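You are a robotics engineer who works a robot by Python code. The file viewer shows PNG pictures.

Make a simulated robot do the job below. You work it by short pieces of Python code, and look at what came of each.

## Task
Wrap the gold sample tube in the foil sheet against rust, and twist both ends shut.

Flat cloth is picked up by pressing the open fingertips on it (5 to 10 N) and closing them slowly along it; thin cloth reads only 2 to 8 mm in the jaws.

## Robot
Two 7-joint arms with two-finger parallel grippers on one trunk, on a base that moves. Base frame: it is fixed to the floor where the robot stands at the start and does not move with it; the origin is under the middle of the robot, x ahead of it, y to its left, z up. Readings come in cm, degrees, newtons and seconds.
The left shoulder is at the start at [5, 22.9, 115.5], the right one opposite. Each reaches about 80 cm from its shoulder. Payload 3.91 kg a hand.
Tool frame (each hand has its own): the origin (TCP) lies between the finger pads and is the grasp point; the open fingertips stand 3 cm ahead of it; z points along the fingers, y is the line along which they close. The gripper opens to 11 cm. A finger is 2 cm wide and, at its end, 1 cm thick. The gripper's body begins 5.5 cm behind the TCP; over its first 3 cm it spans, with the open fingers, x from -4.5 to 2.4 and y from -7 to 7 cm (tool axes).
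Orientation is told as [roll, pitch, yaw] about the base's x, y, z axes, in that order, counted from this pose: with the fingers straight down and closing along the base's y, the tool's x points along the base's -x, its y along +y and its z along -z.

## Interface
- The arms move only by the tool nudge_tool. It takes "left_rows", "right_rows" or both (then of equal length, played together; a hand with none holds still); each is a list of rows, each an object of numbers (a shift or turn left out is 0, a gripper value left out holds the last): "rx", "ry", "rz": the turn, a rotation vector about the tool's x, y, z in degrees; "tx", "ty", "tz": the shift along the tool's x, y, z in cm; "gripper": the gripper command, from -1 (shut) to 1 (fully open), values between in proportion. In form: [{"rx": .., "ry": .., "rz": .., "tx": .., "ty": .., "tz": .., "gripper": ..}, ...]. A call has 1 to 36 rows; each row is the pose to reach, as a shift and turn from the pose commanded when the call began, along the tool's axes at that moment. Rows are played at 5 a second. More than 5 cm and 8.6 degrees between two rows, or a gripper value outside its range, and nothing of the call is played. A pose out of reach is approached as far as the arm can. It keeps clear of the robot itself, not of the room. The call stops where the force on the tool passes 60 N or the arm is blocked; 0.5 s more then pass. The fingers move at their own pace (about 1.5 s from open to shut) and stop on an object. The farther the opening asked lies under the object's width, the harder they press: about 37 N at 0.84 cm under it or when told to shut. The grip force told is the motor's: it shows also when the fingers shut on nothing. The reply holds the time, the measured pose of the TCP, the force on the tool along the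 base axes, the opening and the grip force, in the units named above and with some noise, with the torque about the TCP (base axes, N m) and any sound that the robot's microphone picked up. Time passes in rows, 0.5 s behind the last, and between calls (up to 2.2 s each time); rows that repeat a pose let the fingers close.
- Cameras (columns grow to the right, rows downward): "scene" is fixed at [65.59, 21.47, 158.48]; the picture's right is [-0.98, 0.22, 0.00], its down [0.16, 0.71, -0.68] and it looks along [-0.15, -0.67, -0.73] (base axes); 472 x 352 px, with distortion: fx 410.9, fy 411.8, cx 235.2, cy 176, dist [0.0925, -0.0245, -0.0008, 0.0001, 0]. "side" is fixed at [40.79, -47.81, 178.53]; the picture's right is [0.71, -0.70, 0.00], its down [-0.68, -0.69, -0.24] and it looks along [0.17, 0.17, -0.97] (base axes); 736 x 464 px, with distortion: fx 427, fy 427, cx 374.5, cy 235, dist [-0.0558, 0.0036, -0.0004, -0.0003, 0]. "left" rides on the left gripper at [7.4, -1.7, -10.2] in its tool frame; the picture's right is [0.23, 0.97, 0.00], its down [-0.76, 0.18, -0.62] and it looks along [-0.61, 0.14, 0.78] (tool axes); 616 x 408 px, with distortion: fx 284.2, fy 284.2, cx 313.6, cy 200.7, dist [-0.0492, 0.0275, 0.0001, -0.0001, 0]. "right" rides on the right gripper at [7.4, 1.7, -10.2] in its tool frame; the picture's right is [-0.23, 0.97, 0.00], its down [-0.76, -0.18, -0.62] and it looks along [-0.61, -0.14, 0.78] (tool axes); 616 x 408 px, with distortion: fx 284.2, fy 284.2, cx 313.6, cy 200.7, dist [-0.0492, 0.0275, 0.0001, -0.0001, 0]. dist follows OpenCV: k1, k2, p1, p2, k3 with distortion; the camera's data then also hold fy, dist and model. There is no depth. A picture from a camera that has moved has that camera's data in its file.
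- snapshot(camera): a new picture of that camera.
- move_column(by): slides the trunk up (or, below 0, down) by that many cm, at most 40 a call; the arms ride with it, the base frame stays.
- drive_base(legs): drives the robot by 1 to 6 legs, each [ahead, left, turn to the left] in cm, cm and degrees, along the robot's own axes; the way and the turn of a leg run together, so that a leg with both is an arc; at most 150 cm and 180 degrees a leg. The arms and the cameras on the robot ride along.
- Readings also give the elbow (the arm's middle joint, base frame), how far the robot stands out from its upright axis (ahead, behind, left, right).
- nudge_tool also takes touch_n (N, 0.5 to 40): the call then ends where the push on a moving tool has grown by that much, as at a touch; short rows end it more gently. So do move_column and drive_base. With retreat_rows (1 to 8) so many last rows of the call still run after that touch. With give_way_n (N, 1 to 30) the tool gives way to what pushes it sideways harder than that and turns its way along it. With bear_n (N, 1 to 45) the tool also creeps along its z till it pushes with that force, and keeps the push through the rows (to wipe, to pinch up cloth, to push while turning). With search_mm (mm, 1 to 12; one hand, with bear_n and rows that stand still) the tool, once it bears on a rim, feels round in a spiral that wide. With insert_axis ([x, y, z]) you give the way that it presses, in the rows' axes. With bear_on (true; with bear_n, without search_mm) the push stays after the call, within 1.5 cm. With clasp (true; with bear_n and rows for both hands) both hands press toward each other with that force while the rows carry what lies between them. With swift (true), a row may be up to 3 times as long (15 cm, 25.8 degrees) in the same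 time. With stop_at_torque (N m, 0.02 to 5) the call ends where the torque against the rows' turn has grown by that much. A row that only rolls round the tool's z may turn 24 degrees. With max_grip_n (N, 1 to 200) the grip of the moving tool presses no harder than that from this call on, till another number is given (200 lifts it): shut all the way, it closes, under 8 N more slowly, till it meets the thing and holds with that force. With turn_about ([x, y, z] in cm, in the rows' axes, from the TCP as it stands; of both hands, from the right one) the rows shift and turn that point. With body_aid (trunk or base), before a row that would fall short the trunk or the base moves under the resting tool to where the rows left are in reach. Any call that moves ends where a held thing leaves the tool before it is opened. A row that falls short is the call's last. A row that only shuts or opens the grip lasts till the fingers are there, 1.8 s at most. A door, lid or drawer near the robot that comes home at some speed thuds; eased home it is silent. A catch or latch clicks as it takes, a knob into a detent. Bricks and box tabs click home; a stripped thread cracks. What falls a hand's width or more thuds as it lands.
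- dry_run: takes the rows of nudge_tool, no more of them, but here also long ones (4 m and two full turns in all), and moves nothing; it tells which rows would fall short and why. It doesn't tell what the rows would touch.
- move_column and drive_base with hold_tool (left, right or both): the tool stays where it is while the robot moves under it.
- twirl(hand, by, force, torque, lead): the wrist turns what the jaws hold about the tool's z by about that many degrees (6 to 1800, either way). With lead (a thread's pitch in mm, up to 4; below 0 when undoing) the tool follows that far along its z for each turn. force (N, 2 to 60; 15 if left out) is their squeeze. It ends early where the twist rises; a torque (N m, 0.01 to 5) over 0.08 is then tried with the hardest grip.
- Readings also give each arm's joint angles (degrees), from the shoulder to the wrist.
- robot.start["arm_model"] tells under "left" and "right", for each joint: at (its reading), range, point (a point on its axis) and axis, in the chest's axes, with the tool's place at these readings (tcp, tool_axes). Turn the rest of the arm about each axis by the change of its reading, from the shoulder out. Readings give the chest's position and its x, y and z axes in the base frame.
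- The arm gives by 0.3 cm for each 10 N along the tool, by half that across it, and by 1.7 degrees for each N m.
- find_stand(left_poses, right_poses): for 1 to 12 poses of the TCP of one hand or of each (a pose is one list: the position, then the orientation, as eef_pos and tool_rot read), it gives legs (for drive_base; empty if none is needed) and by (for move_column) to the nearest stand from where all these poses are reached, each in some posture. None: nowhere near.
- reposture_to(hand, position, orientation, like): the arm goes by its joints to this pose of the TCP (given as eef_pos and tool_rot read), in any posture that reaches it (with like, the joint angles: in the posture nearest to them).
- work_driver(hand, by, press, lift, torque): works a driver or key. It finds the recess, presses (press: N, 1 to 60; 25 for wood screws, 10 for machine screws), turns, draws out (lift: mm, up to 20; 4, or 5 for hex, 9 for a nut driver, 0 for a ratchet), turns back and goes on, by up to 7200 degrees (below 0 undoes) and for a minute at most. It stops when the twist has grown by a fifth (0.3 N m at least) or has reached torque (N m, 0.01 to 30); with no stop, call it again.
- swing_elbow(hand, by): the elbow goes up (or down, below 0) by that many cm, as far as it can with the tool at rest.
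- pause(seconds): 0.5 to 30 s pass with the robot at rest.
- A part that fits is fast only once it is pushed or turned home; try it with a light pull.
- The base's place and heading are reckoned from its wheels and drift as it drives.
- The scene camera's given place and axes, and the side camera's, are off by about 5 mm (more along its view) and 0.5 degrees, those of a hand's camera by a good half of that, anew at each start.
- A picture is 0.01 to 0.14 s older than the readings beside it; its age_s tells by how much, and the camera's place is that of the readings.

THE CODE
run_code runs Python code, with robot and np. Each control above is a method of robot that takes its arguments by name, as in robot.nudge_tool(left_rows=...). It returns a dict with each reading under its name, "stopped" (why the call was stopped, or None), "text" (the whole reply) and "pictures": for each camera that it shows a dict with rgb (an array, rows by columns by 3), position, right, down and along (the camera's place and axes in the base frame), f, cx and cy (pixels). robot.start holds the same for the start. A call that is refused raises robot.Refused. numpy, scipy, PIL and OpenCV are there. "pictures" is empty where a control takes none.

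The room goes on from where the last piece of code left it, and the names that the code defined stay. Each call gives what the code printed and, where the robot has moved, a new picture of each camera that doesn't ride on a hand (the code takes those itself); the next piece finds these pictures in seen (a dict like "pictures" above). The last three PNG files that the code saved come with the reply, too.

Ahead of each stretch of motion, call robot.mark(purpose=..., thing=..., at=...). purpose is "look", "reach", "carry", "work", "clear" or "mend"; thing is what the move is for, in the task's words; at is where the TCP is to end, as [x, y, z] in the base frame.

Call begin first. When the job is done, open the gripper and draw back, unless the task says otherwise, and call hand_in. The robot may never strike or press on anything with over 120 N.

Request:
begin()

```text
The code runs in /workdir/runs/start0.
clock: 0.0
left_eef_pos: [47.05, 0.46, 114.25]
left_tool_rot: [0.0, 0.0, 0.0]
left_ft_force: [-0.1, 0.0, -0.3]
left_torque: [0.0, 0.0, 0.03]
left_gripper_width: 11.01
left_grip_force: 0.1
left_joint angles: [109.9, 10.5, -85.6, 74.9, -72.8, 102.5, -112.9]
left_elbow: [33.95, 26.56, 126.0]
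right_eef_pos: [30.19, -28.61, 114.97]
right_tool_rot: [0.0, 0.1, 0.0]
right_ft_force: [-1.0, -0.1, -0.1]
right_torque: [-0.01, 0.02, -0.01]
right_gripper_width: 11.02
right_grip_force: 0.0
right_joint angles: [-5.5, 120.6, 32.7, 124.8, -50.6, 91.4, -134.1]
right_elbow: [8.22, -49.02, 132.05]
trunk travel left (down, up): [-37.5, 12.8]
robot x, y, heading: [-0.09, -0.08, -0.1]
stands out: [51.6, 29.5, 32.8, 56.4]
chest position: [0.02, -0.02, 115.55]
chest axes: [[1.0, 0.0, 0.0], [0.0, 1.0, 0.0], [0.0, 0.0, 1.0]]
at 0 s; pictures: scene, side
```

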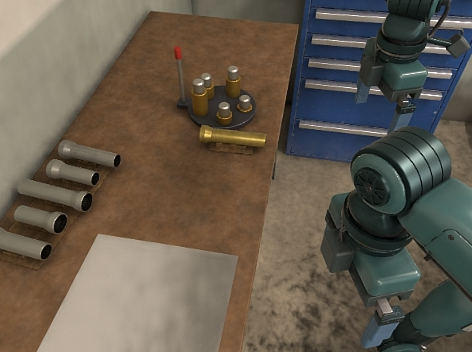

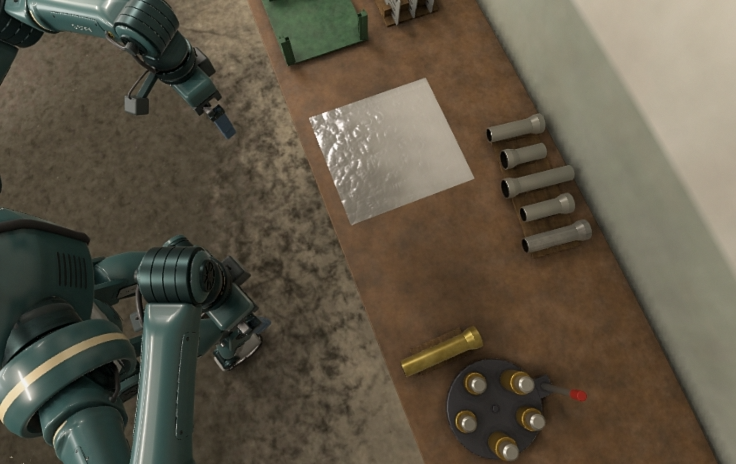

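```python
import numpy as np, cv2
from PIL import Image
print(robot.start.keys())
for k,v in robot.start.items():
    if k not in('pictures',): print(k, v)
P=robot.start['pictures']
for c in P:
    print(c,{k:v for k,v in P[c].items() if k!='rgb'})
def save(img,name,scale=1,box=None):
    im=Image.fromarray(img)
    if box: im=im.crop(box)
    im=im.resize((int(im.width*scale),int(im.height*scale)),Image.LANCZOS)
    im.save(name)
save(P['scene']['rgb'],'scene.png',3)
save(P['side']['rgb'],'side.png',2)
```

```text
dict_keys(['stopped', 'text', 'clock', 'left_eef_pos', 'left_tool_rot', 'left_ft_force', 'left_torque', 'left_gripper_width', 'left_grip_force', 'left_joint angles', 'left_elbow', 'right_eef_pos', 'right_tool_rot', 'right_ft_force', 'right_torque', 'right_gripper_width', 'right_grip_force', 'right_joint angles', 'right_elbow', 'trunk travel left (down, up)', 'robot x, y, heading', 'stands out', 'chest position', 'chest axes', 'pictures', 'arm_model'])
stopped None
text clock: 0.0
left_eef_pos: [47.05, 0.46, 114.25]
left_tool_rot: [0.0, 0.0, 0.0]
left_ft_force: [-0.1, 0.0, -0.3]
left_torque: [0.0, 0.0, 0.03]
left_gripper_width: 11.01
left_grip_force: 0.1
left_joint angles: [109.9, 10.5, -85.6, 74.9, -72.8, 102.5, -112.9]
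left_elbow: [33.95, 26.56, 126.0]
right_eef_pos: [30.19, -28.61, 114.97]
right_tool_rot: [0.0, 0.1, 0.0]
right_ft_force: [-1.0, -0.1, -0.1]
right_torque: [-0.01, 0.02, -0.01]
right_gripper_width: 11.02
right_grip_force: 0.0
right_joint angles: [-5.5, 120.6, 32.7, 124.8, -50.6, 91.4, -134.1]
right_elbow: [8.22, -49.02, 132.05]
trunk travel left (down, up): [-37.5, 12.8]
robot x, y, heading: [-0.09, -0.08, -0.1]
stands out: [51.6, 29.5, 32.8, 56.4]
chest position: [0.02, -0.02, 115.55]
chest axes: [[1.0, 0.0, 0.0], [0.0, 1.0, 0.0], [0.0, 0.0, 1.0]]
clock 0.0
left_eef_pos [47.05, 0.46, 114.25]
left_tool_rot [0.0, 0.0, 0.0]
left_ft_force [-0.1, 0.0, -0.3]
left_torque [0.0, 0.0, 0.03]
left_gripper_width 11.01
left_grip_force 0.1
left_joint angles [109.9, 10.5, -85.6, 74.9, -72.8, 102.5, -112.9]
left_elbow [33.95, 26.56, 126.0]
right_eef_pos [30.19, -28.61, 114.97]
right_tool_rot [0.0, 0.1, 0.0]
right_ft_force [-1.0, -0.1, -0.1]
right_torque [-0.01, 0.02, -0.01]
right_gripper_width 11.02
right_grip_force 0.0
right_joint angles [-5.5, 120.6, 32.7, 124.8, -50.6, 91.4, -134.1]
right_elbow [8.22, -49.02, 132.05]
trunk travel left (down, up) [-37.5, 12.8]
robot x, y, heading [-0.09, -0.08, -0.1]
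stands out [51.6, 29.5, 32.8, 56.4]
chest position [0.02, -0.02, 115.55]
chest axes [[1.0, 0.0, 0.0], [0.0, 1.0, 0.0], [0.0, 0.0, 1.0]]
arm_model {'left': {'at': [109.87, 10.49, -85.61, 74.92, -72.83, 102.45, -112.89], 'range': [[-66.0, 170.0], [-23.0, 147.0], [-147.0, 147.0], [2.0, 144.0], [-164.0, 164.0], [-115.0, 115.0], [-172.0, 172.0]], 'point': [[5.0, 16.46, 0.0], [5.0, 22.9, 0.0], [13.6, 24.59, 3.11], [33.96, 26.58, 10.63], [39.32, 18.81, 13.28], [47.07, 0.46, 17.69], [47.07, 0.46, 12.19]], 'axis': [[0.0, -1.0, 0.0], [-0.3399, 0.0, 0.9405], [-0.9248, -0.182, -0.3342], [0.352, -0.0753, -0.933], [-0.3802, 0.8993, -0.216], [0.9211, 0.3893, -0.0002], [0.0, 0.0005, 1.0]], 'slides': [False, False, False, False, False, False, False], 'tcp': [47.07, 0.45, -1.31], 'tool_axes': [[-1.0, -0.0004, 0.0], [-0.0004, 1.0, -0.0005], [0.0, -0.0005, -1.0]]}, 'right': {'at': [-5.51, 120.58, 32.73, 124.84, -50.63, 91.36, -134.09], 'range': [[-66.0, 170.0], [-23.0, 147.0], [-147.0, 147.0], [2.0, 144.0], [-164.0, 164.0], [-115.0, 115.0], [-172.0, 172.0]], 'point': [[5.0, -16.46, 0.0], [5.0, -22.9, 0.0], [5.45, -30.91, 4.71], [8.28, -49.04, 16.46], [16.05, -43.25, 17.97], [30.25, -28.61, 18.47], [30.25, -28.61, 12.97]], 'axis': [[0.0, -1.0, 0.0], [-0.9954, 0.0, 0.0961], [0.0489, -0.861, 0.5063], [-0.4686, 0.4279, 0.7728], [0.696, 0.7176, 0.0248], [-0.7178, 0.6962, 0.0001], [0.0007, 0.0008, -1.0]], 'slides': [False, False, False, False, False, False, False], 'tcp': [30.26, -28.59, -0.53], 'tool_axes': [[-1.0, 0.0006, -0.0007], [0.0006, 1.0, 0.0008], [0.0007, 0.0008, -1.0]]}}
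scene {'position': array([ 65.59,  21.47, 158.48]), 'right': array([-0.9762,  0.2168,  0.    ]), 'down': array([ 0.1581,  0.7115, -0.6846]), 'along': array([-0.1485, -0.6684, -0.7289]), 'f': 410.9, 'cx': 235.2, 'cy': 176.0, 'fy': 411.8, 'dist': array([ 0.0925, -0.0245, -0.0008,  0.0001,  0.    ]), 'model': 'radial', 'age_s': 0.111}
right {'position': array([ 22.82, -26.86, 125.17]), 'right': array([2.285e-01, 9.735e-01, 8.000e-04]), 'down': array([ 0.7615, -0.1791,  0.6229]), 'along': array([ 0.6066, -0.1417, -0.7823]), 'f': 284.2, 'cx': 313.6, 'cy': 200.7, 'fy': 284.2, 'dist': array([-0.0492,  0.0275,  0.0001, -0.0001,  0.    ]), 'model': 'radial', 'age_s': 0.025}
left {'position': array([ 39.71,  -1.22, 124.36]), 'right': array([-0.2277,  0.9737, -0.001 ]), 'down': array([0.7609, 0.1785, 0.6238]), 'along': array([ 0.6076,  0.1414, -0.7815]), 'f': 284.2, 'cx': 313.6, 'cy': 200.7, 'fy': 284.2, 'dist': array([-0.0492,  0.0275,  0.0001, -0.0001,  0.    ]), 'model': 'radial', 'age_s': 0.048}
side {'position': array([ 40.79, -47.81, 178.53]), 'right': array([ 0.7128, -0.7013,  0.    ]), 'down': array([-0.6806, -0.6917, -0.2414]), 'along': array([ 0.1693,  0.1721, -0.9704]), 'f': 427.0, 'cx': 374.5, 'cy': 235.0, 'fy': 427.0, 'dist': array([-0.0558,  0.0036, -0.0004, -0.0003,  0.    ]), 'model': 'radial', 'age_s': 0.062}
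at 0 s; pictures: scene.png, side.png
```

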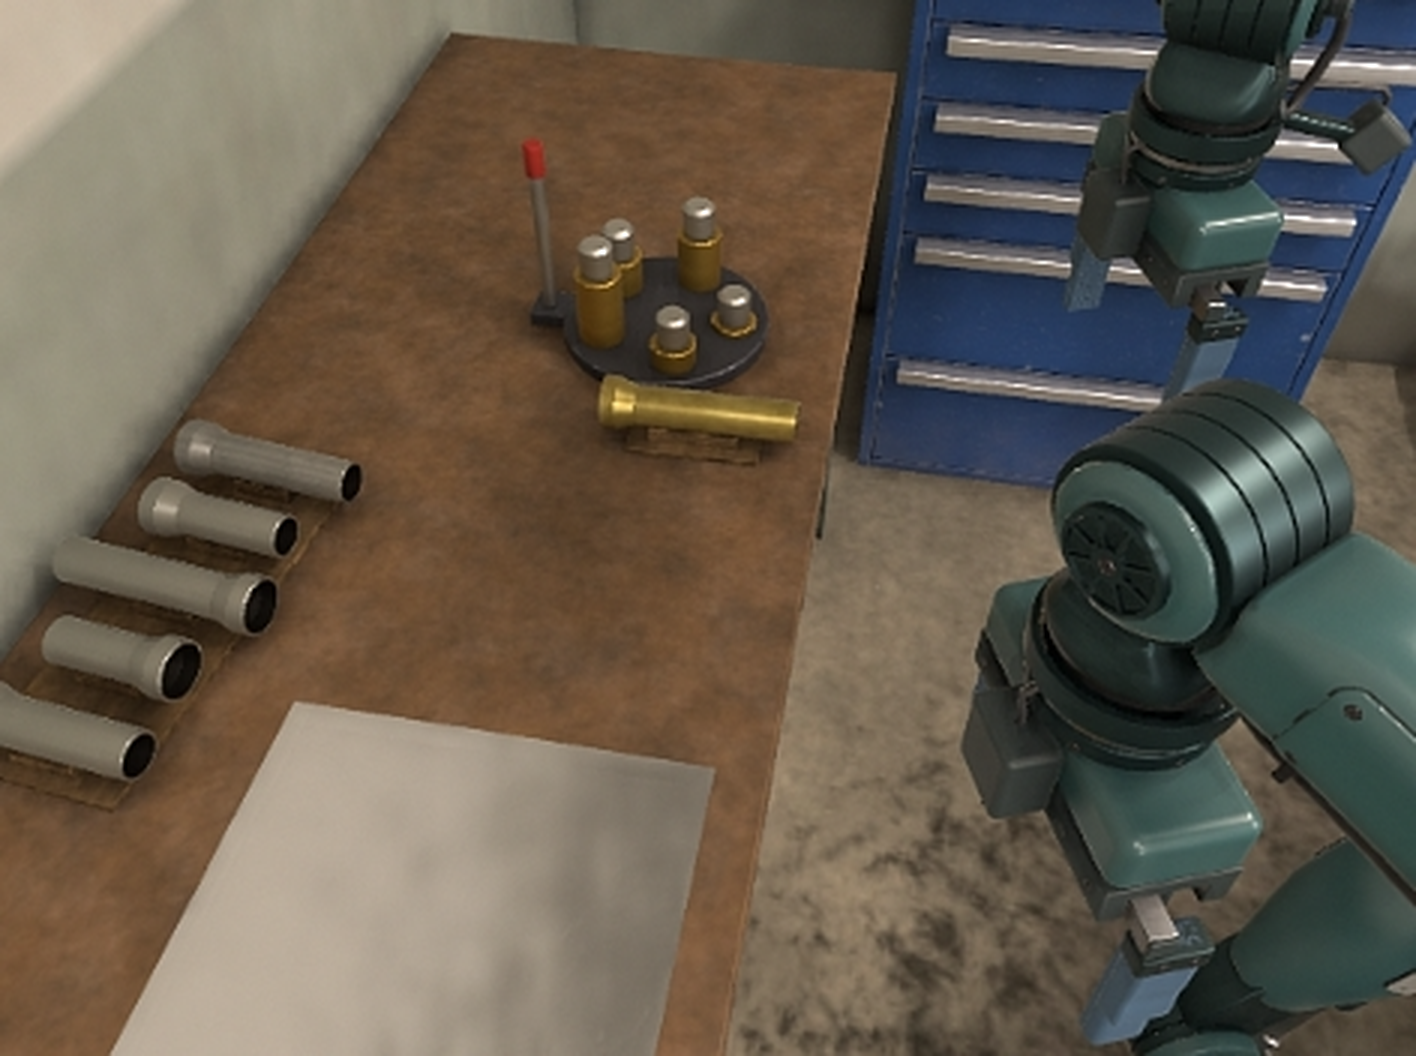

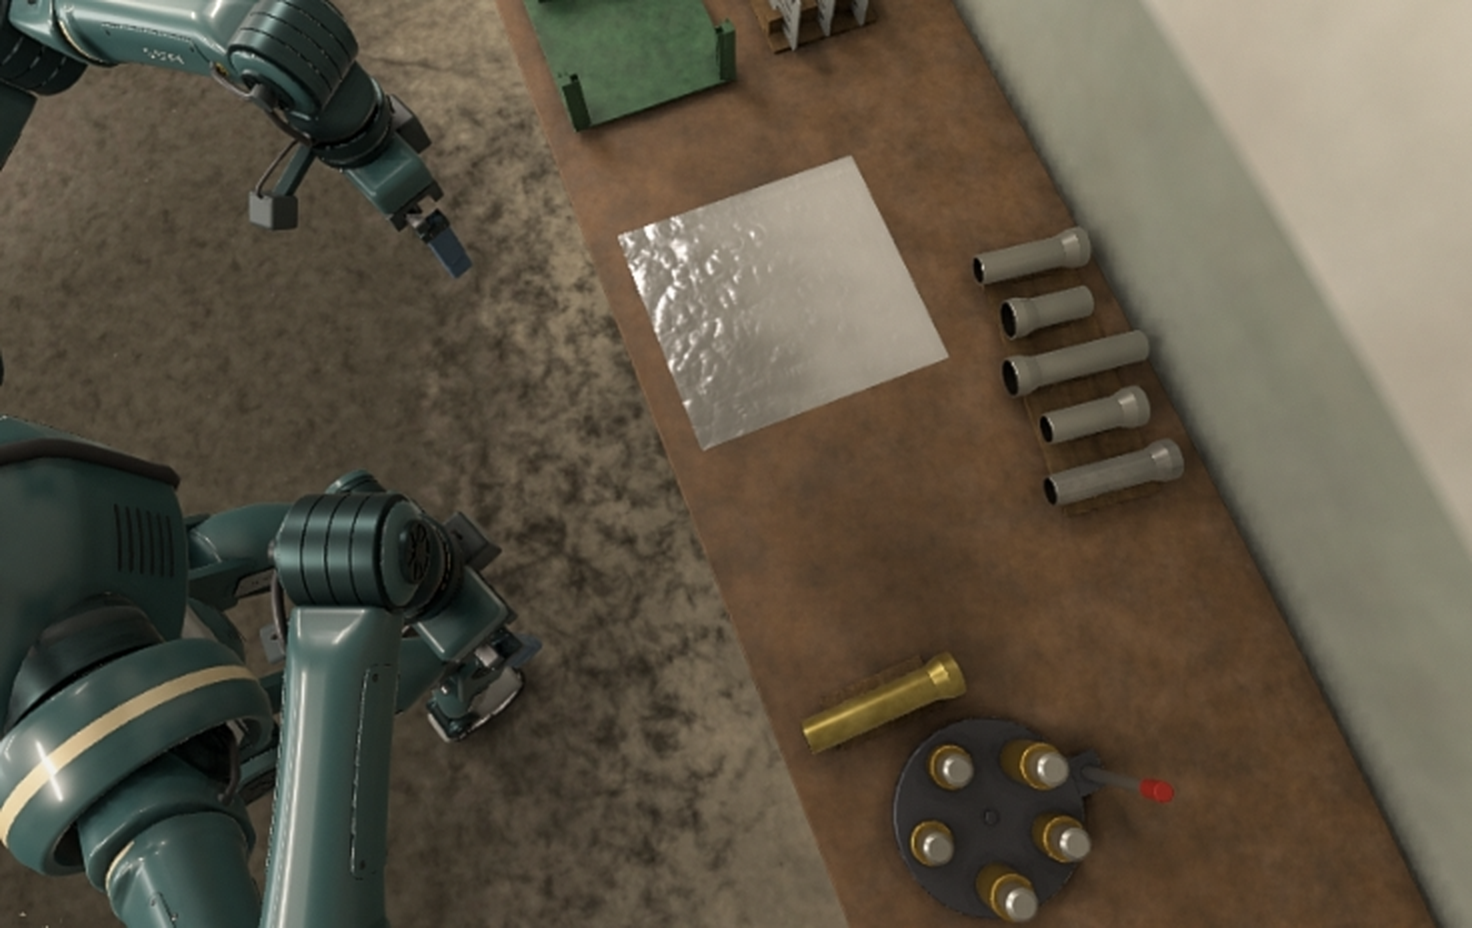

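```python
save(P['left']['rgb'],'left.png',2)
save(P['right']['rgb'],'right.png',2)
a=Image.fromarray(P['scene']['rgb']).crop((185,110,285,170)).resize((1000,600),Image.LANCZOS)
b=Image.fromarray(P['side']['rgb']).crop((390,315,490,385)).resize((1000,700),Image.LANCZOS)
im=Image.new('RGB',(1000,1300)); im.paste(a,(0,0)); im.paste(b,(0,600)); im.save('tube.png')
```

```text
at 0 s; pictures: left.png, right.png, tube.png
```

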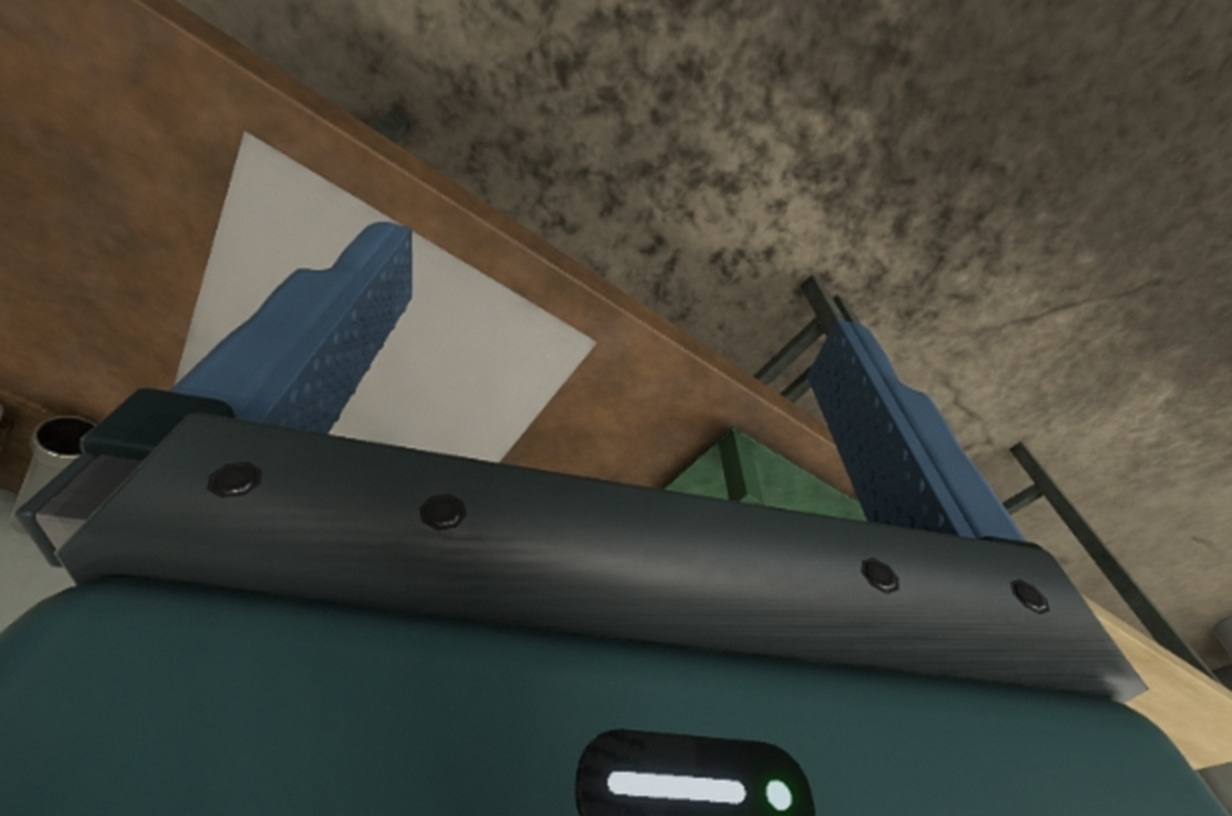

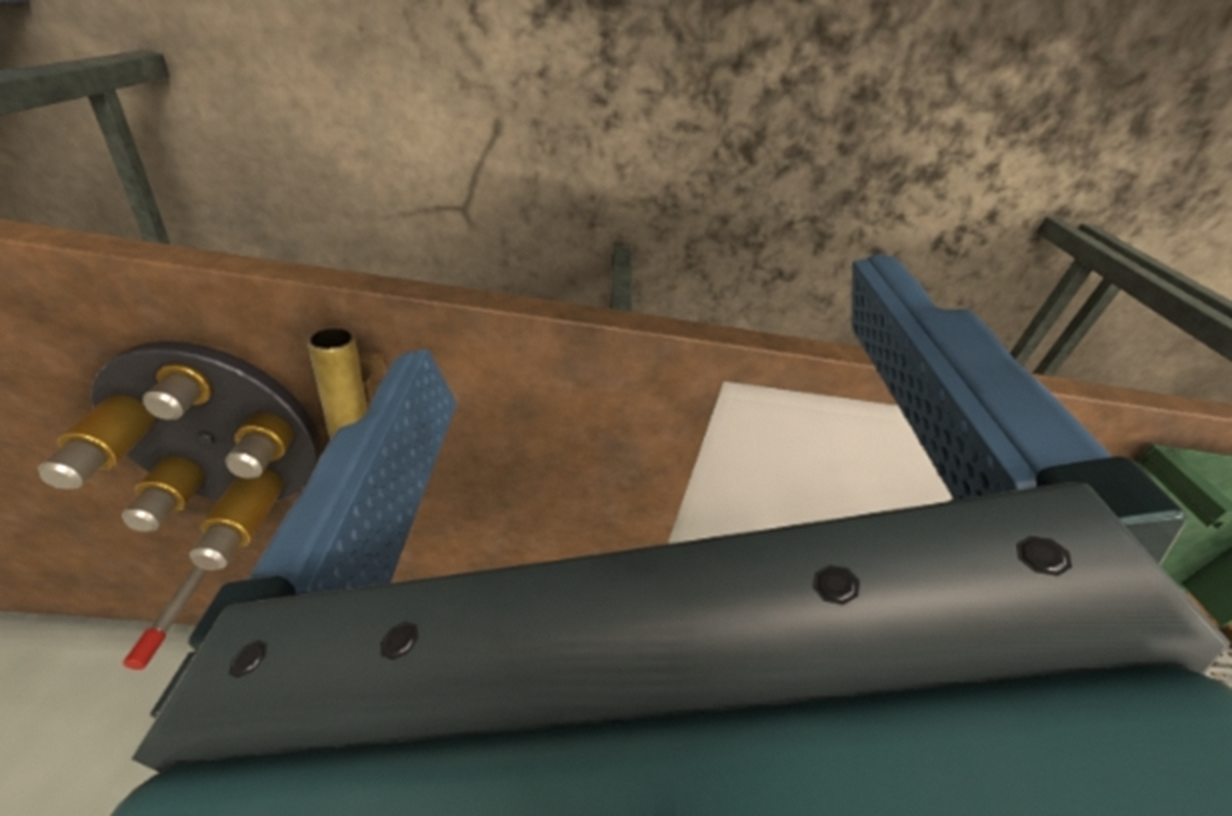

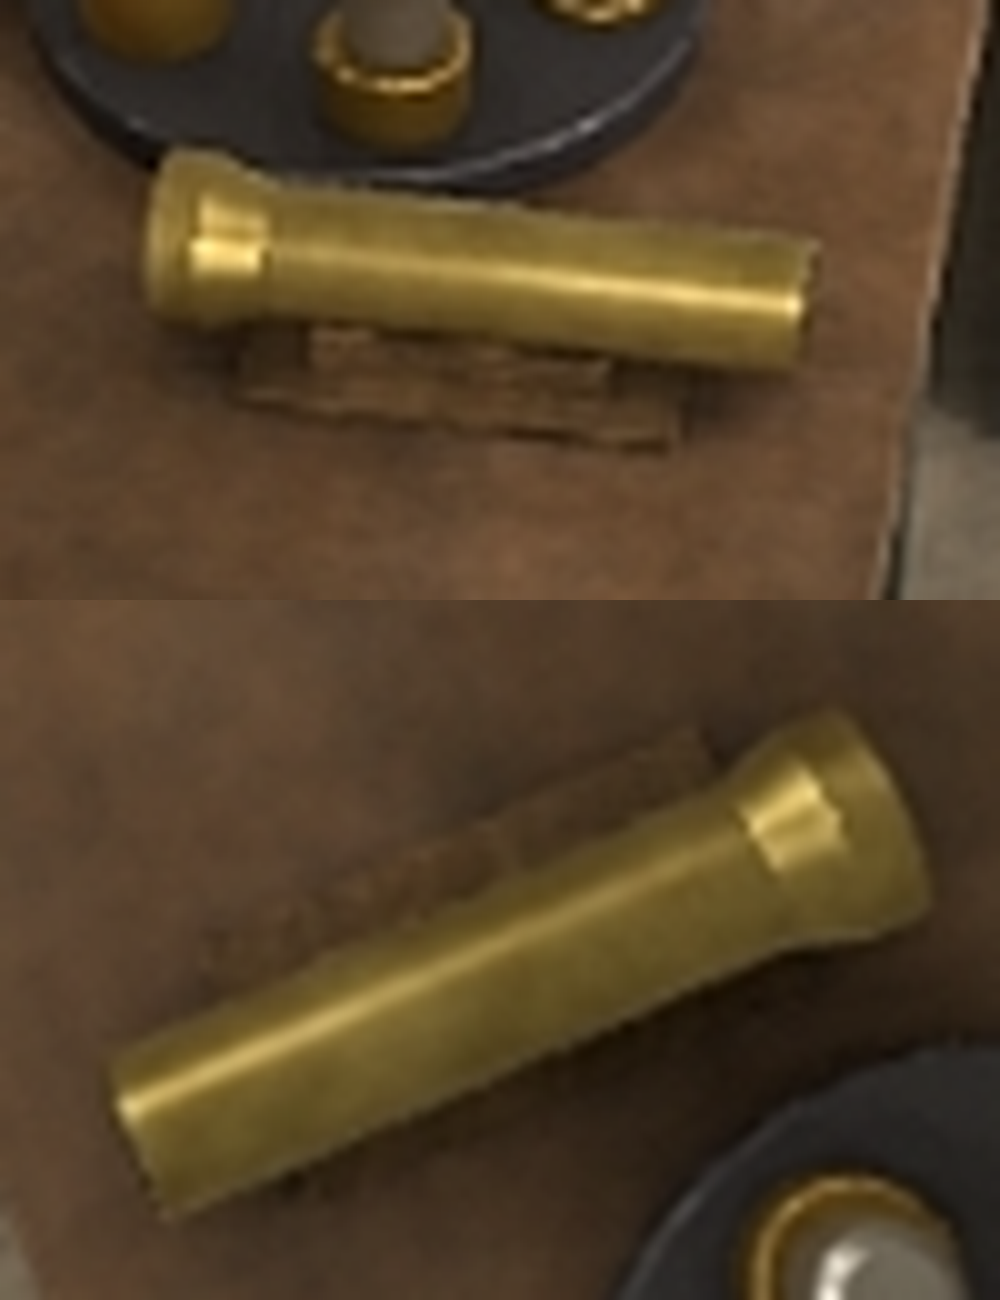

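```python
def ray(p,u,v):
    K=np.array([[p['f'],0,p['cx']],[0,p.get('fy',p['f']),p['cy']],[0,0,1]],float)
    n=cv2.undistortPoints(np.array([[[u,v]]],float),K,np.array(p.get('dist',np.zeros(5)),float))[0,0]
    d=n[0]*np.array(p['right'])+n[1]*np.array(p['down'])+np.array(p['along'])
    return np.array(p['position'],float),d/np.linalg.norm(d)
def tri(obs):
    A=np.zeros((3,3));b=np.zeros(3);R=[]
    for p,u,v in obs:
        o,d=ray(p,u,v);M=np.eye(3)-np.outer(d,d);A+=M;b+=M@o;R.append((o,M))
    x=np.linalg.solve(A,b)
    return x,[round(float(np.linalg.norm(M@(x-o))),2) for o,M in R]
def onz(p,u,v,z):
    o,d=ray(p,u,v);return o+d*(z-o[2])/d[2]
def proj(p,X):
    X=np.atleast_2d(np.array(X,float))-np.array(p['position'])
    c=np.stack([X@p['right'],X@p['down'],X@p['along']],1)
    K=np.array([[p['f'],0,p['cx']],[0,p.get('fy',p['f']),p['cy']],[0,0,1]],float)
    return cv2.projectPoints(c,np.zeros(3),np.zeros(3),K,np.array(p['dist'],float))[0][:,0]
def q(u,v,s,o=(0,0)): return (o[0]+(u+.5)/s-.5,o[1]+(v+.5)/s-.5)
np.set_printoptions(precision=2,suppress=True)
S,D_,L,R_=P['scene'],P['side'],P['left'],P['right']
print('D',tri([(D_,*q(705,450,2)),(S,*q(714,769,3)),(L,*q(245,131,2)),(R_,*q(724,381,2))]))
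print('D',tri([(D_,*q(705,450,2)),(S,*q(714,769,3))]))
print('C',tri([(D_,*q(948,357,2)),(S,*q(295,702,3))]))
print('A',tri([(D_,*q(618,236,2)),(L,*q(596,343,2))]))
print('tube near',tri([(D_,*q(135,540,10,(390,315))),(S,*q(810,305,10,(185,110))),(R_,*q(332,339,2))]))
print('tube far',tri([(D_,*q(885,205,10,(390,315))),(S,*q(165,235,10,(185,110)))]))
```

```text
D (array([ 55.13, -25.21,  82.61]), [0.47, 0.44, 0.34, 0.27])
D (array([ 55.12, -25.28,  82.66]), [0.45, 0.45])
C (array([ 83.87, -37.49,  82.97]), [0.34, 0.34])
A (array([66.96,  2.33, 82.1 ]), [0.21, 0.21])
tube near (array([ 40.81, -55.69,  86.47]), [0.38, 0.5, 0.21])
tube far (array([ 56.77, -62.25,  86.29]), [0.44, 0.44])
at 0 s; pictures: none, as the robot has not moved
```

```python
zt=82.7
for n,uv in dict(A=(618,236),B=(851,156),C=(948,357),D=(705,450)).items():
    print(n,onz(D_,*q(*uv,2),zt))
fc={n:onz(D_,*q(*uv,2),zt) for n,uv in dict(A=(618,236),B=(851,156),C=(948,357),D=(705,450)).items()}
for a,b in ('AB','BC','CD','DA'):
    d=fc[b]-fc[a];print(a,b,np.linalg.norm(d),np.degrees(np.arctan2(d[1],d[0])))
print('edge',[onz(D_,*q(*uv,2),zt) for uv in [(497,0),(620,345),(705,560),(848,925)]])
print('edge S',[onz(S,*q(*uv,3),zt) for uv in [(895,73),(826,490),(735,1000)]])
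print('back',[onz(D_,*q(*uv,2),zt) for uv in [(955,0),(1200,470),(1435,925)]])
print('green',[onz(D_,*q(*uv,2),zt) for uv in [(578,131),(735,82),(525,0)]])
print('rack',[onz(D_,*q(*uv,2),zt) for uv in [(773,53),(878,22)]])
print('tubes',[onz(D_,*q(*uv,2),zt+3) for uv in [(978,268),(1007,319),(1010,377),(1046,428),(1050,491)]])
print('disc',onz(D_,*q(991,817,2),zt+2), onz(D_,*q(975,718,2),zt+2))
print('lever',tri([(D_,*q(1163,792,2)),(S,*q(532,145,3))]))
print('post',tri([(D_,*q(1050,768,2)),(S,*q(595,245,3))]),tri([(D_,*q(955,770,2)),(S,*q(673,315,3))]))
save(D_['rgb'],'foil.png',6,(295,65,495,235))
```

```text
A [66.96  2.19 82.7 ]
B [ 96.   -10.29  82.7 ]
C [ 84.35 -37.52  82.7 ]
D [ 55.54 -25.43  82.7 ]
A B 31.60508716791195 -23.262540072830735
B C 29.617053939849995 -113.15628605501391
C D 31.243880942753346 157.23003309892178
D A 29.88851716745851 67.53741434799885
edge [array([79.5 , 40.99, 82.7 ]), array([57.32, -8.8 , 82.7 ]), array([ 46.64, -34.71,  82.7 ]), array([ 30.73, -72.61,  82.7 ])]
edge S [array([   9.83, -119.8 ,   82.7 ]), array([ 39.03, -50.3 ,  82.7 ]), array([57.06, -8.89, 82.7 ])]
back [array([124.26,  -3.19,  82.7 ]), array([ 95.29, -67.92,  82.7 ]), array([  74.69, -118.29,   82.7 ])]
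green [array([73.5 , 17.18, 82.7 ]), array([93.22,  8.2 , 82.7 ]), array([82.21, 38.21, 82.7 ])]
rack [array([100.07,   7.95,  82.7 ]), array([113.87,   1.62,  82.7 ])]
tubes [array([ 94.07, -32.73,  85.7 ]), array([ 91.57, -39.53,  85.7 ]), array([ 86.33, -44.56,  85.7 ]), array([ 84.64, -51.54,  85.7 ]), array([ 79.35, -56.68,  85.7 ])]
disc [ 49.   -75.35  84.7 ] [ 55.23 -67.38  84.7 ]
lever (array([ 59.28, -79.66, 101.51]), [0.36, 0.36])
post (array([ 55.06, -73.33,  94.79]), [0.27, 0.27]) (array([ 49.06, -68.18,  89.9 ]), [0.26, 0.26])
at 0 s; pictures: foil.png
```

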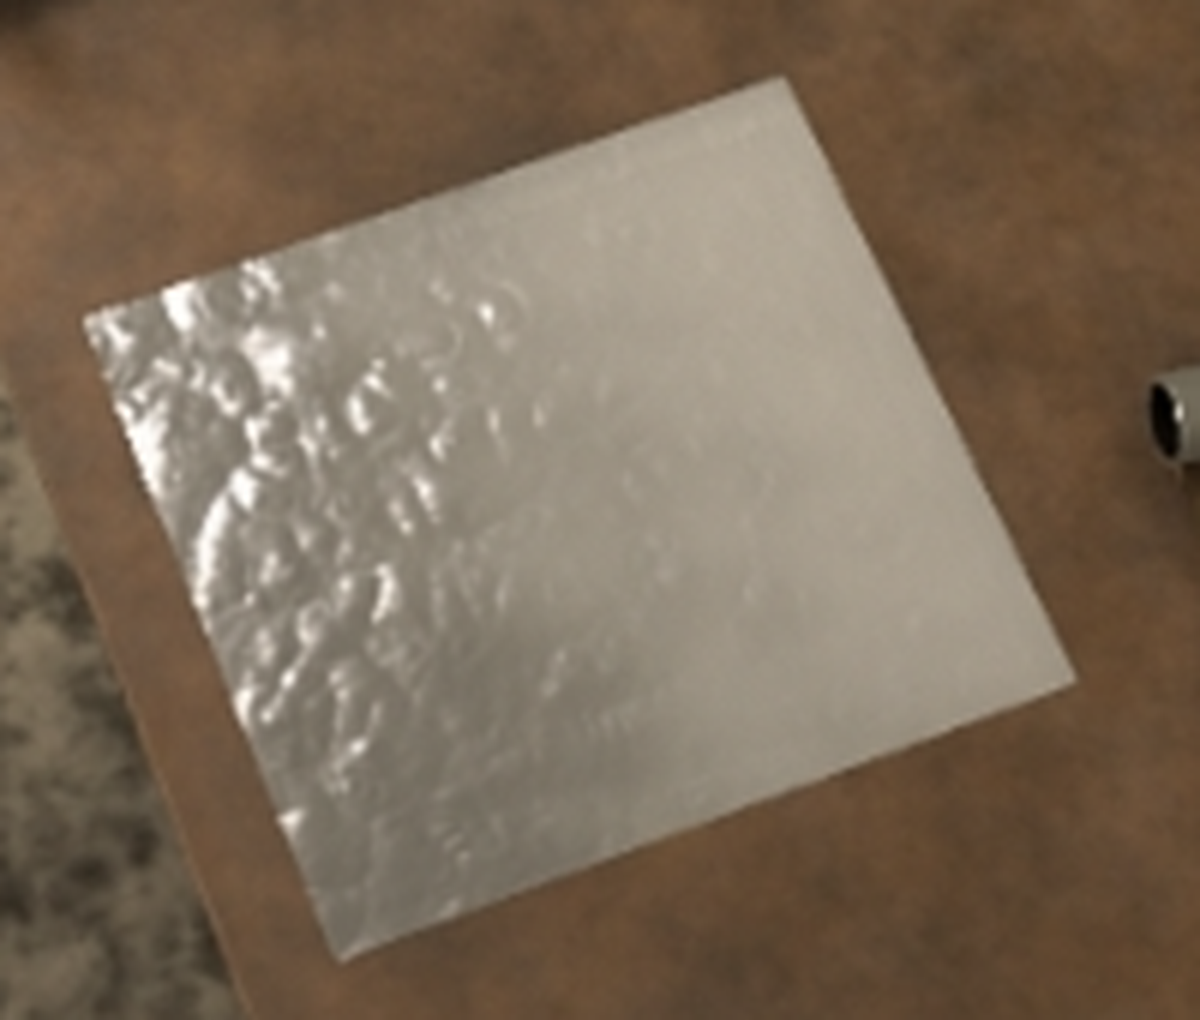

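```python
import time
def snap(c,n=1):
    acc=None
    for i in range(n):
        p=robot.snapshot(camera=c)['pictures'][c]
        acc=p['rgb'].astype(float) if acc is None else acc+p['rgb']
    p=dict(p);p['f32']=acc/n;p['rgb']=np.clip(acc/n+.5,0,255).astype(np.uint8);return p
t=time.time()
S0=snap('scene',6);D0=snap('side',6)
print(time.time()-t)
th=np.radians(-22.9)
U=np.array([np.cos(th),np.sin(th),0]);V=np.array([-np.sin(th),np.cos(th),0]);Z=np.array([0,0,1.])
def W(u,v,h): return u*U+v*V+(zt+h)*Z
def B(x): x=np.array(x,float);return np.stack([x@U,x@V,x@Z-zt],-1)
def ortho(p,u0,u1,v0,v1,h=0,s=25,key='rgb'):
    us=np.arange(u1,u0,-1/s);vs=np.arange(v1,v0,-1/s)
    uu,vv=np.meshgrid(us,vs,indexing='ij')
    X=uu[...,None]*U+vv[...,None]*V+(zt+h)*Z
    px=proj(p,X.reshape(-1,3)).reshape(len(us),len(vs),2).astype(np.float32)
    return cv2.remap(p[key].astype(np.float32) if key!='rgb' else p[key],px[...,0],px[...,1],cv2.INTER_CUBIC)
for n in fc: print(n,B(fc[n]))
ims=[]
for p in (S0,D0):
    o=ortho(p,58,95,-5,31,0,20,'f32').mean(2)
    hp=o-cv2.GaussianBlur(o,(0,0),12)
    ims.append(np.clip(128+hp*25,0,255).astype(np.uint8))
Image.fromarray(np.hstack(ims)).save('hp.png')
Image.fromarray(np.hstack([ortho(p,56,80,-44,-28,3.7,40) for p in (S0,D0)])).save('tube.png')
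```

```text
8.33937406539917
A [60.83 28.07  0.  ]
B [92.44 27.87  0.  ]
C [92.3  -1.74  0.  ]
D [61.06 -1.81  0.  ]
at 0 s; pictures: hp.png, tube.png
```

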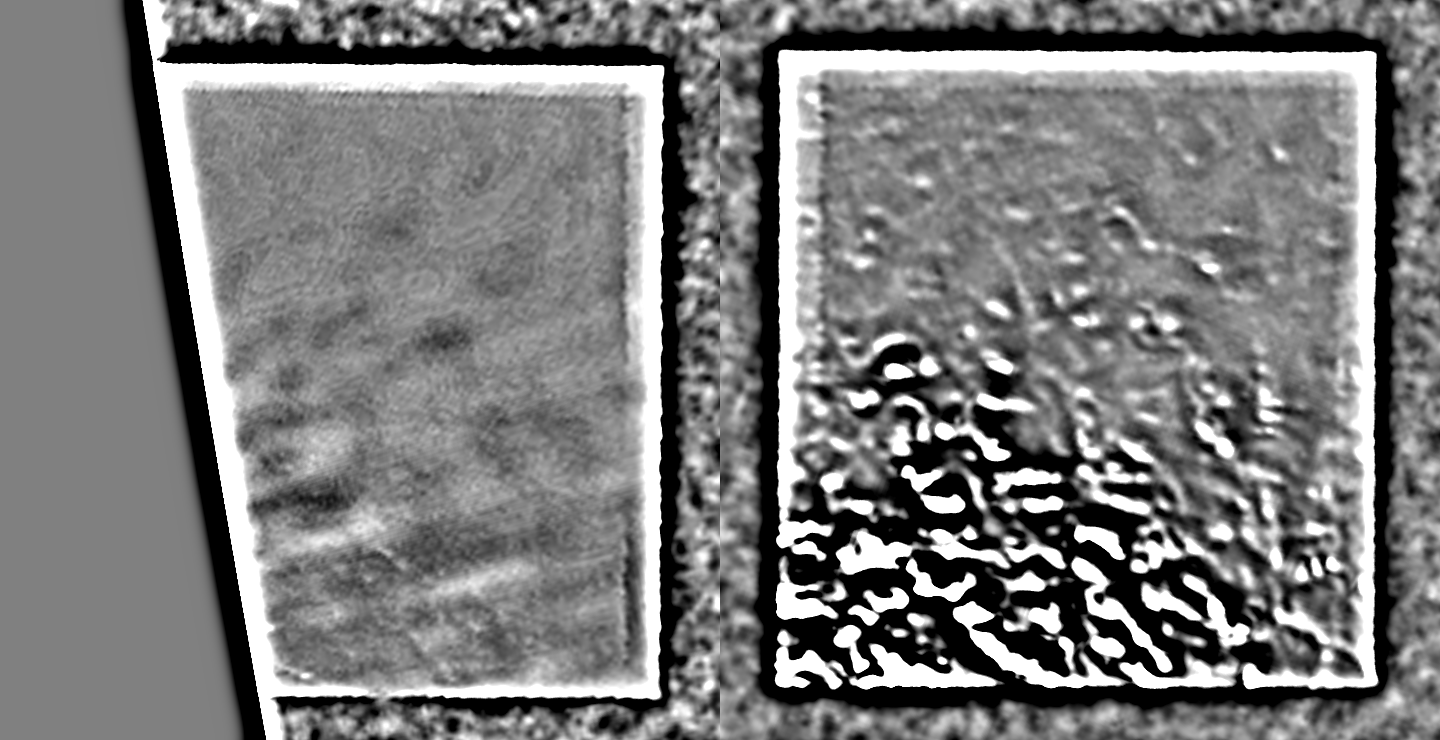

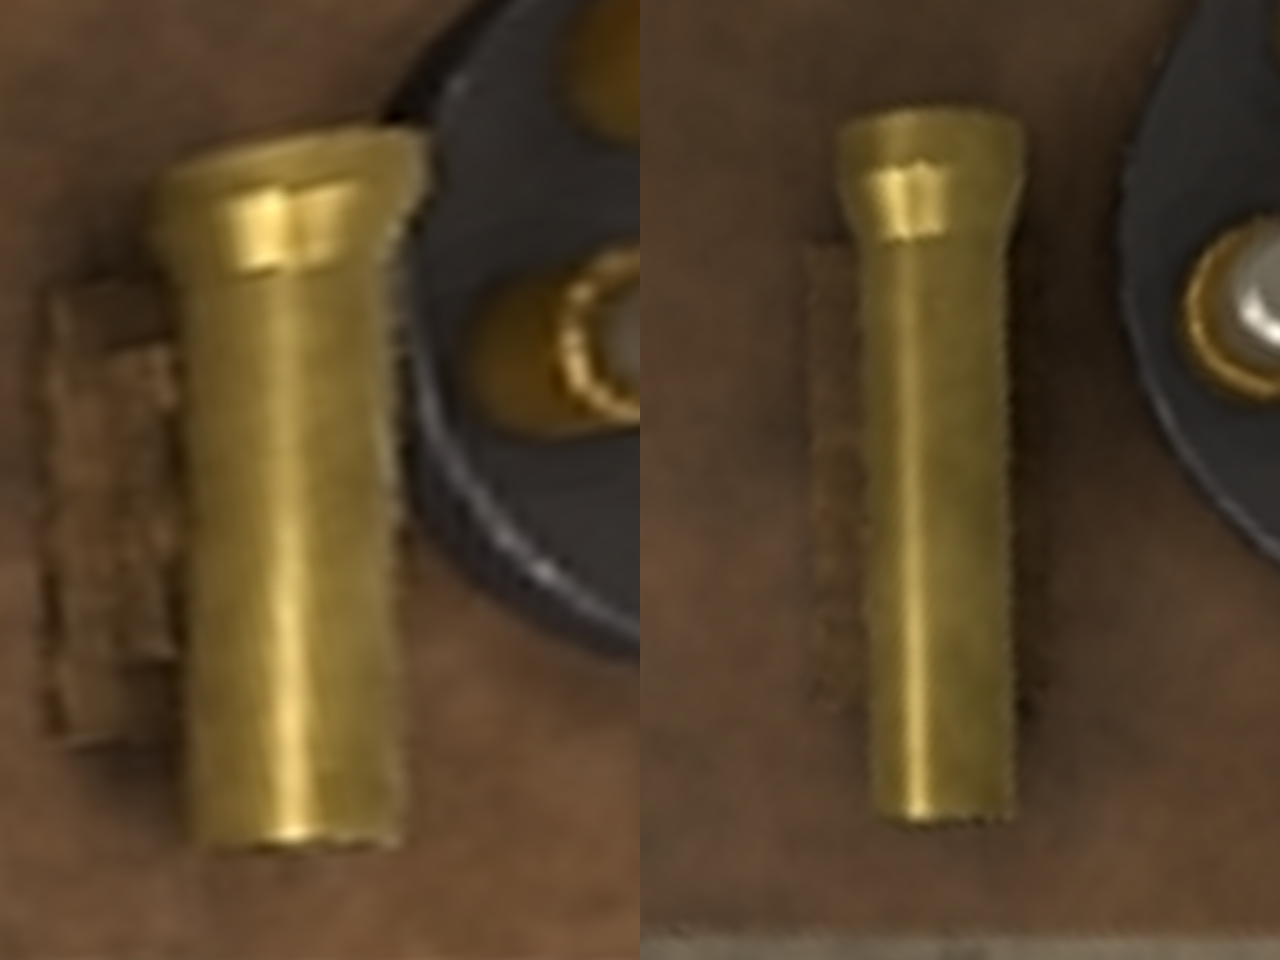

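```python
for p,uv in [(R_,(160,65)),(R_,(622,245)),(R_,(1045,222)),(R_,(1085,230)),(L,(808,280)),(L,(840,298)),(L,(1018,446))]:
    x=onz(p,*q(*uv,2),3);print(uv,x,B(x)[:2])
for uv in [(445,735),(520,690),(355,475),(500,650)]:
    print(uv,[onz(D_,*q(*uv,2),z) for z in (5,15,25)])
save(D0['rgb'],'base.png',4,(60,200,330,420))
save(S0['rgb'],'base2.png',5,(330,220,472,352))
```

```text
(160, 65) [  17.91 -116.51    3.  ] [  61.84 -100.36]
(622, 245) [ 73.14 -39.89   3.  ] [82.9  -8.29]
(1045, 222) [88.9  53.44  3.  ] [61.1  83.82]
(1085, 230) [92.92 62.73  3.  ] [61.19 93.94]
(808, 280) [88.78 53.58  3.  ] [60.93 83.9 ]
(840, 298) [91.36 63.07  3.  ] [59.61 93.65]
(1018, 446) [123.9  137.24   3.  ] [ 60.73 174.63]
(445, 735) [array([ -9.24, -13.26,   5.  ]), array([ -6.36, -15.25,  15.  ]), array([ -3.47, -17.25,  25.  ])]
(520, 690) [array([  7.18, -17.1 ,   5.  ]), array([  9.11, -18.87,  15.  ]), array([ 11.05, -20.64,  25.  ])]
(355, 475) [array([10.87, 40.79,  5.  ]), array([12.6 , 35.68, 15.  ]), array([14.32, 30.58, 25.  ])]
(500, 650) [array([ 9.43, -8.4 ,  5.  ]), array([ 11.24, -10.67,  15.  ]), array([ 13.05, -12.95,  25.  ])]
at 0 s; pictures: base.png, base2.png
```

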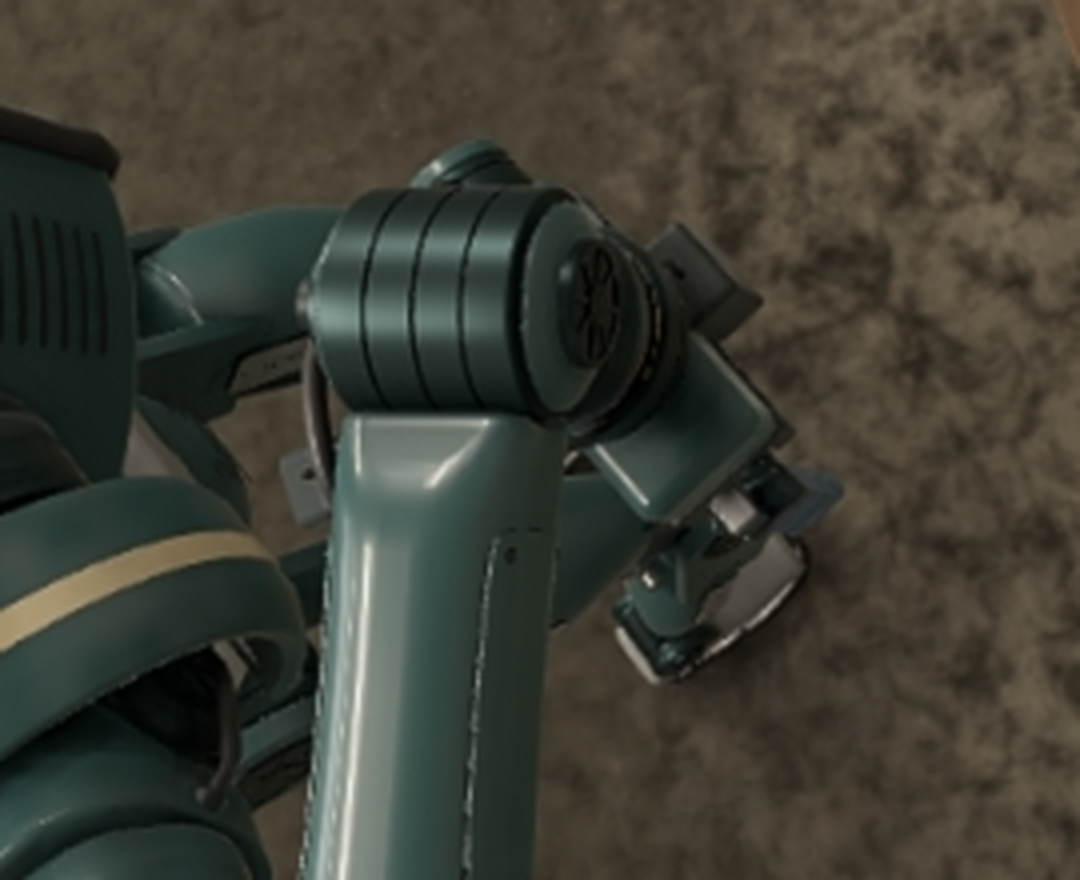

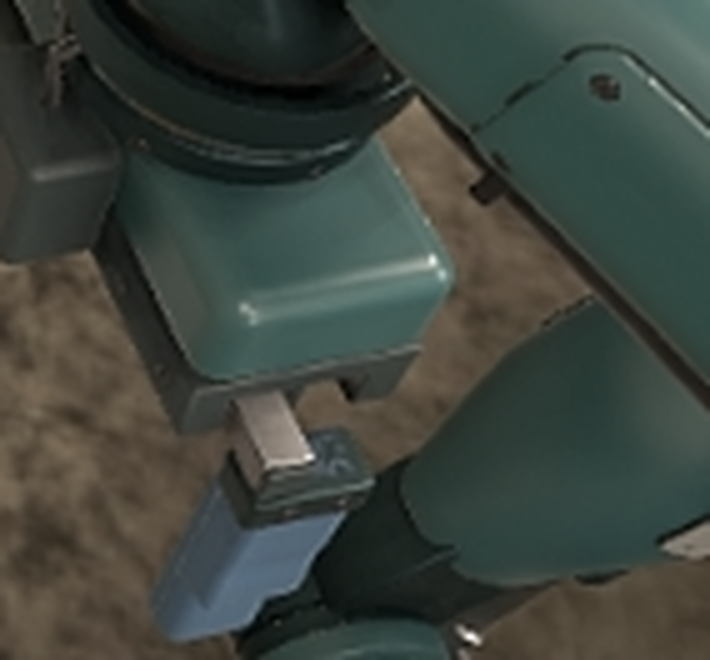

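```python
from scipy.spatial.transform import Rotation as Rot
R0=np.diag([-1.,1,-1])
def rotm(rpy): return Rot.from_euler('xyz',rpy,degrees=True).as_matrix()@R0
def rpy(Rm): return Rot.from_matrix(Rm@R0.T).as_euler('xyz',degrees=True)
st=robot.start
def overlay(p,pts,scale,box,col=(255,0,0),img=None):
    if img is None:
        img=np.array(Image.fromarray(p['rgb']).crop(box).resize((int((box[2]-box[0])*scale),int((box[3]-box[1])*scale)),Image.LANCZOS))
    for line in pts:
        px=(proj(p,line)-np.array(box[:2])+.5)*scale-.5
        px=np.round(px).astype(np.int32)
        if len(px)==1: cv2.circle(img,tuple(map(int,px[0])),3,col,-1)
        else: cv2.polylines(img,[px],False,col,1,cv2.LINE_AA)
    return img
def toolpts(pos,Rm,lines): return [np.array(pos)+np.array(l,float)@Rm.T for l in lines]
lines=[[[x,0,3],[x,0,-20]] for x in(-9,-7,-4.5,0,2.4,7.4,10)]+[[[-9,0,z],[10,0,z]] for z in (3,-5.5,-10.2,-15,-19)]
pl=toolpts(st['left_eef_pos'],rotm(st['left_tool_rot']),lines)
pr=toolpts(st['right_eef_pos'],rotm(st['right_tool_rot']),lines)
Image.fromarray(overlay(D0,pl,7,(100,0,260,150))).save('a.png')
Image.fromarray(overlay(S0,pr,7,(340,0,472,145))).save('b.png')
print(onz(D_,*q(178,480,2),125),onz(D_,*q(188,560,2),110))
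```

```text
[ 22.76 -12.31 125.  ] [ 14.34  -8.58 110.  ]
at 0 s; pictures: a.png, b.png
```

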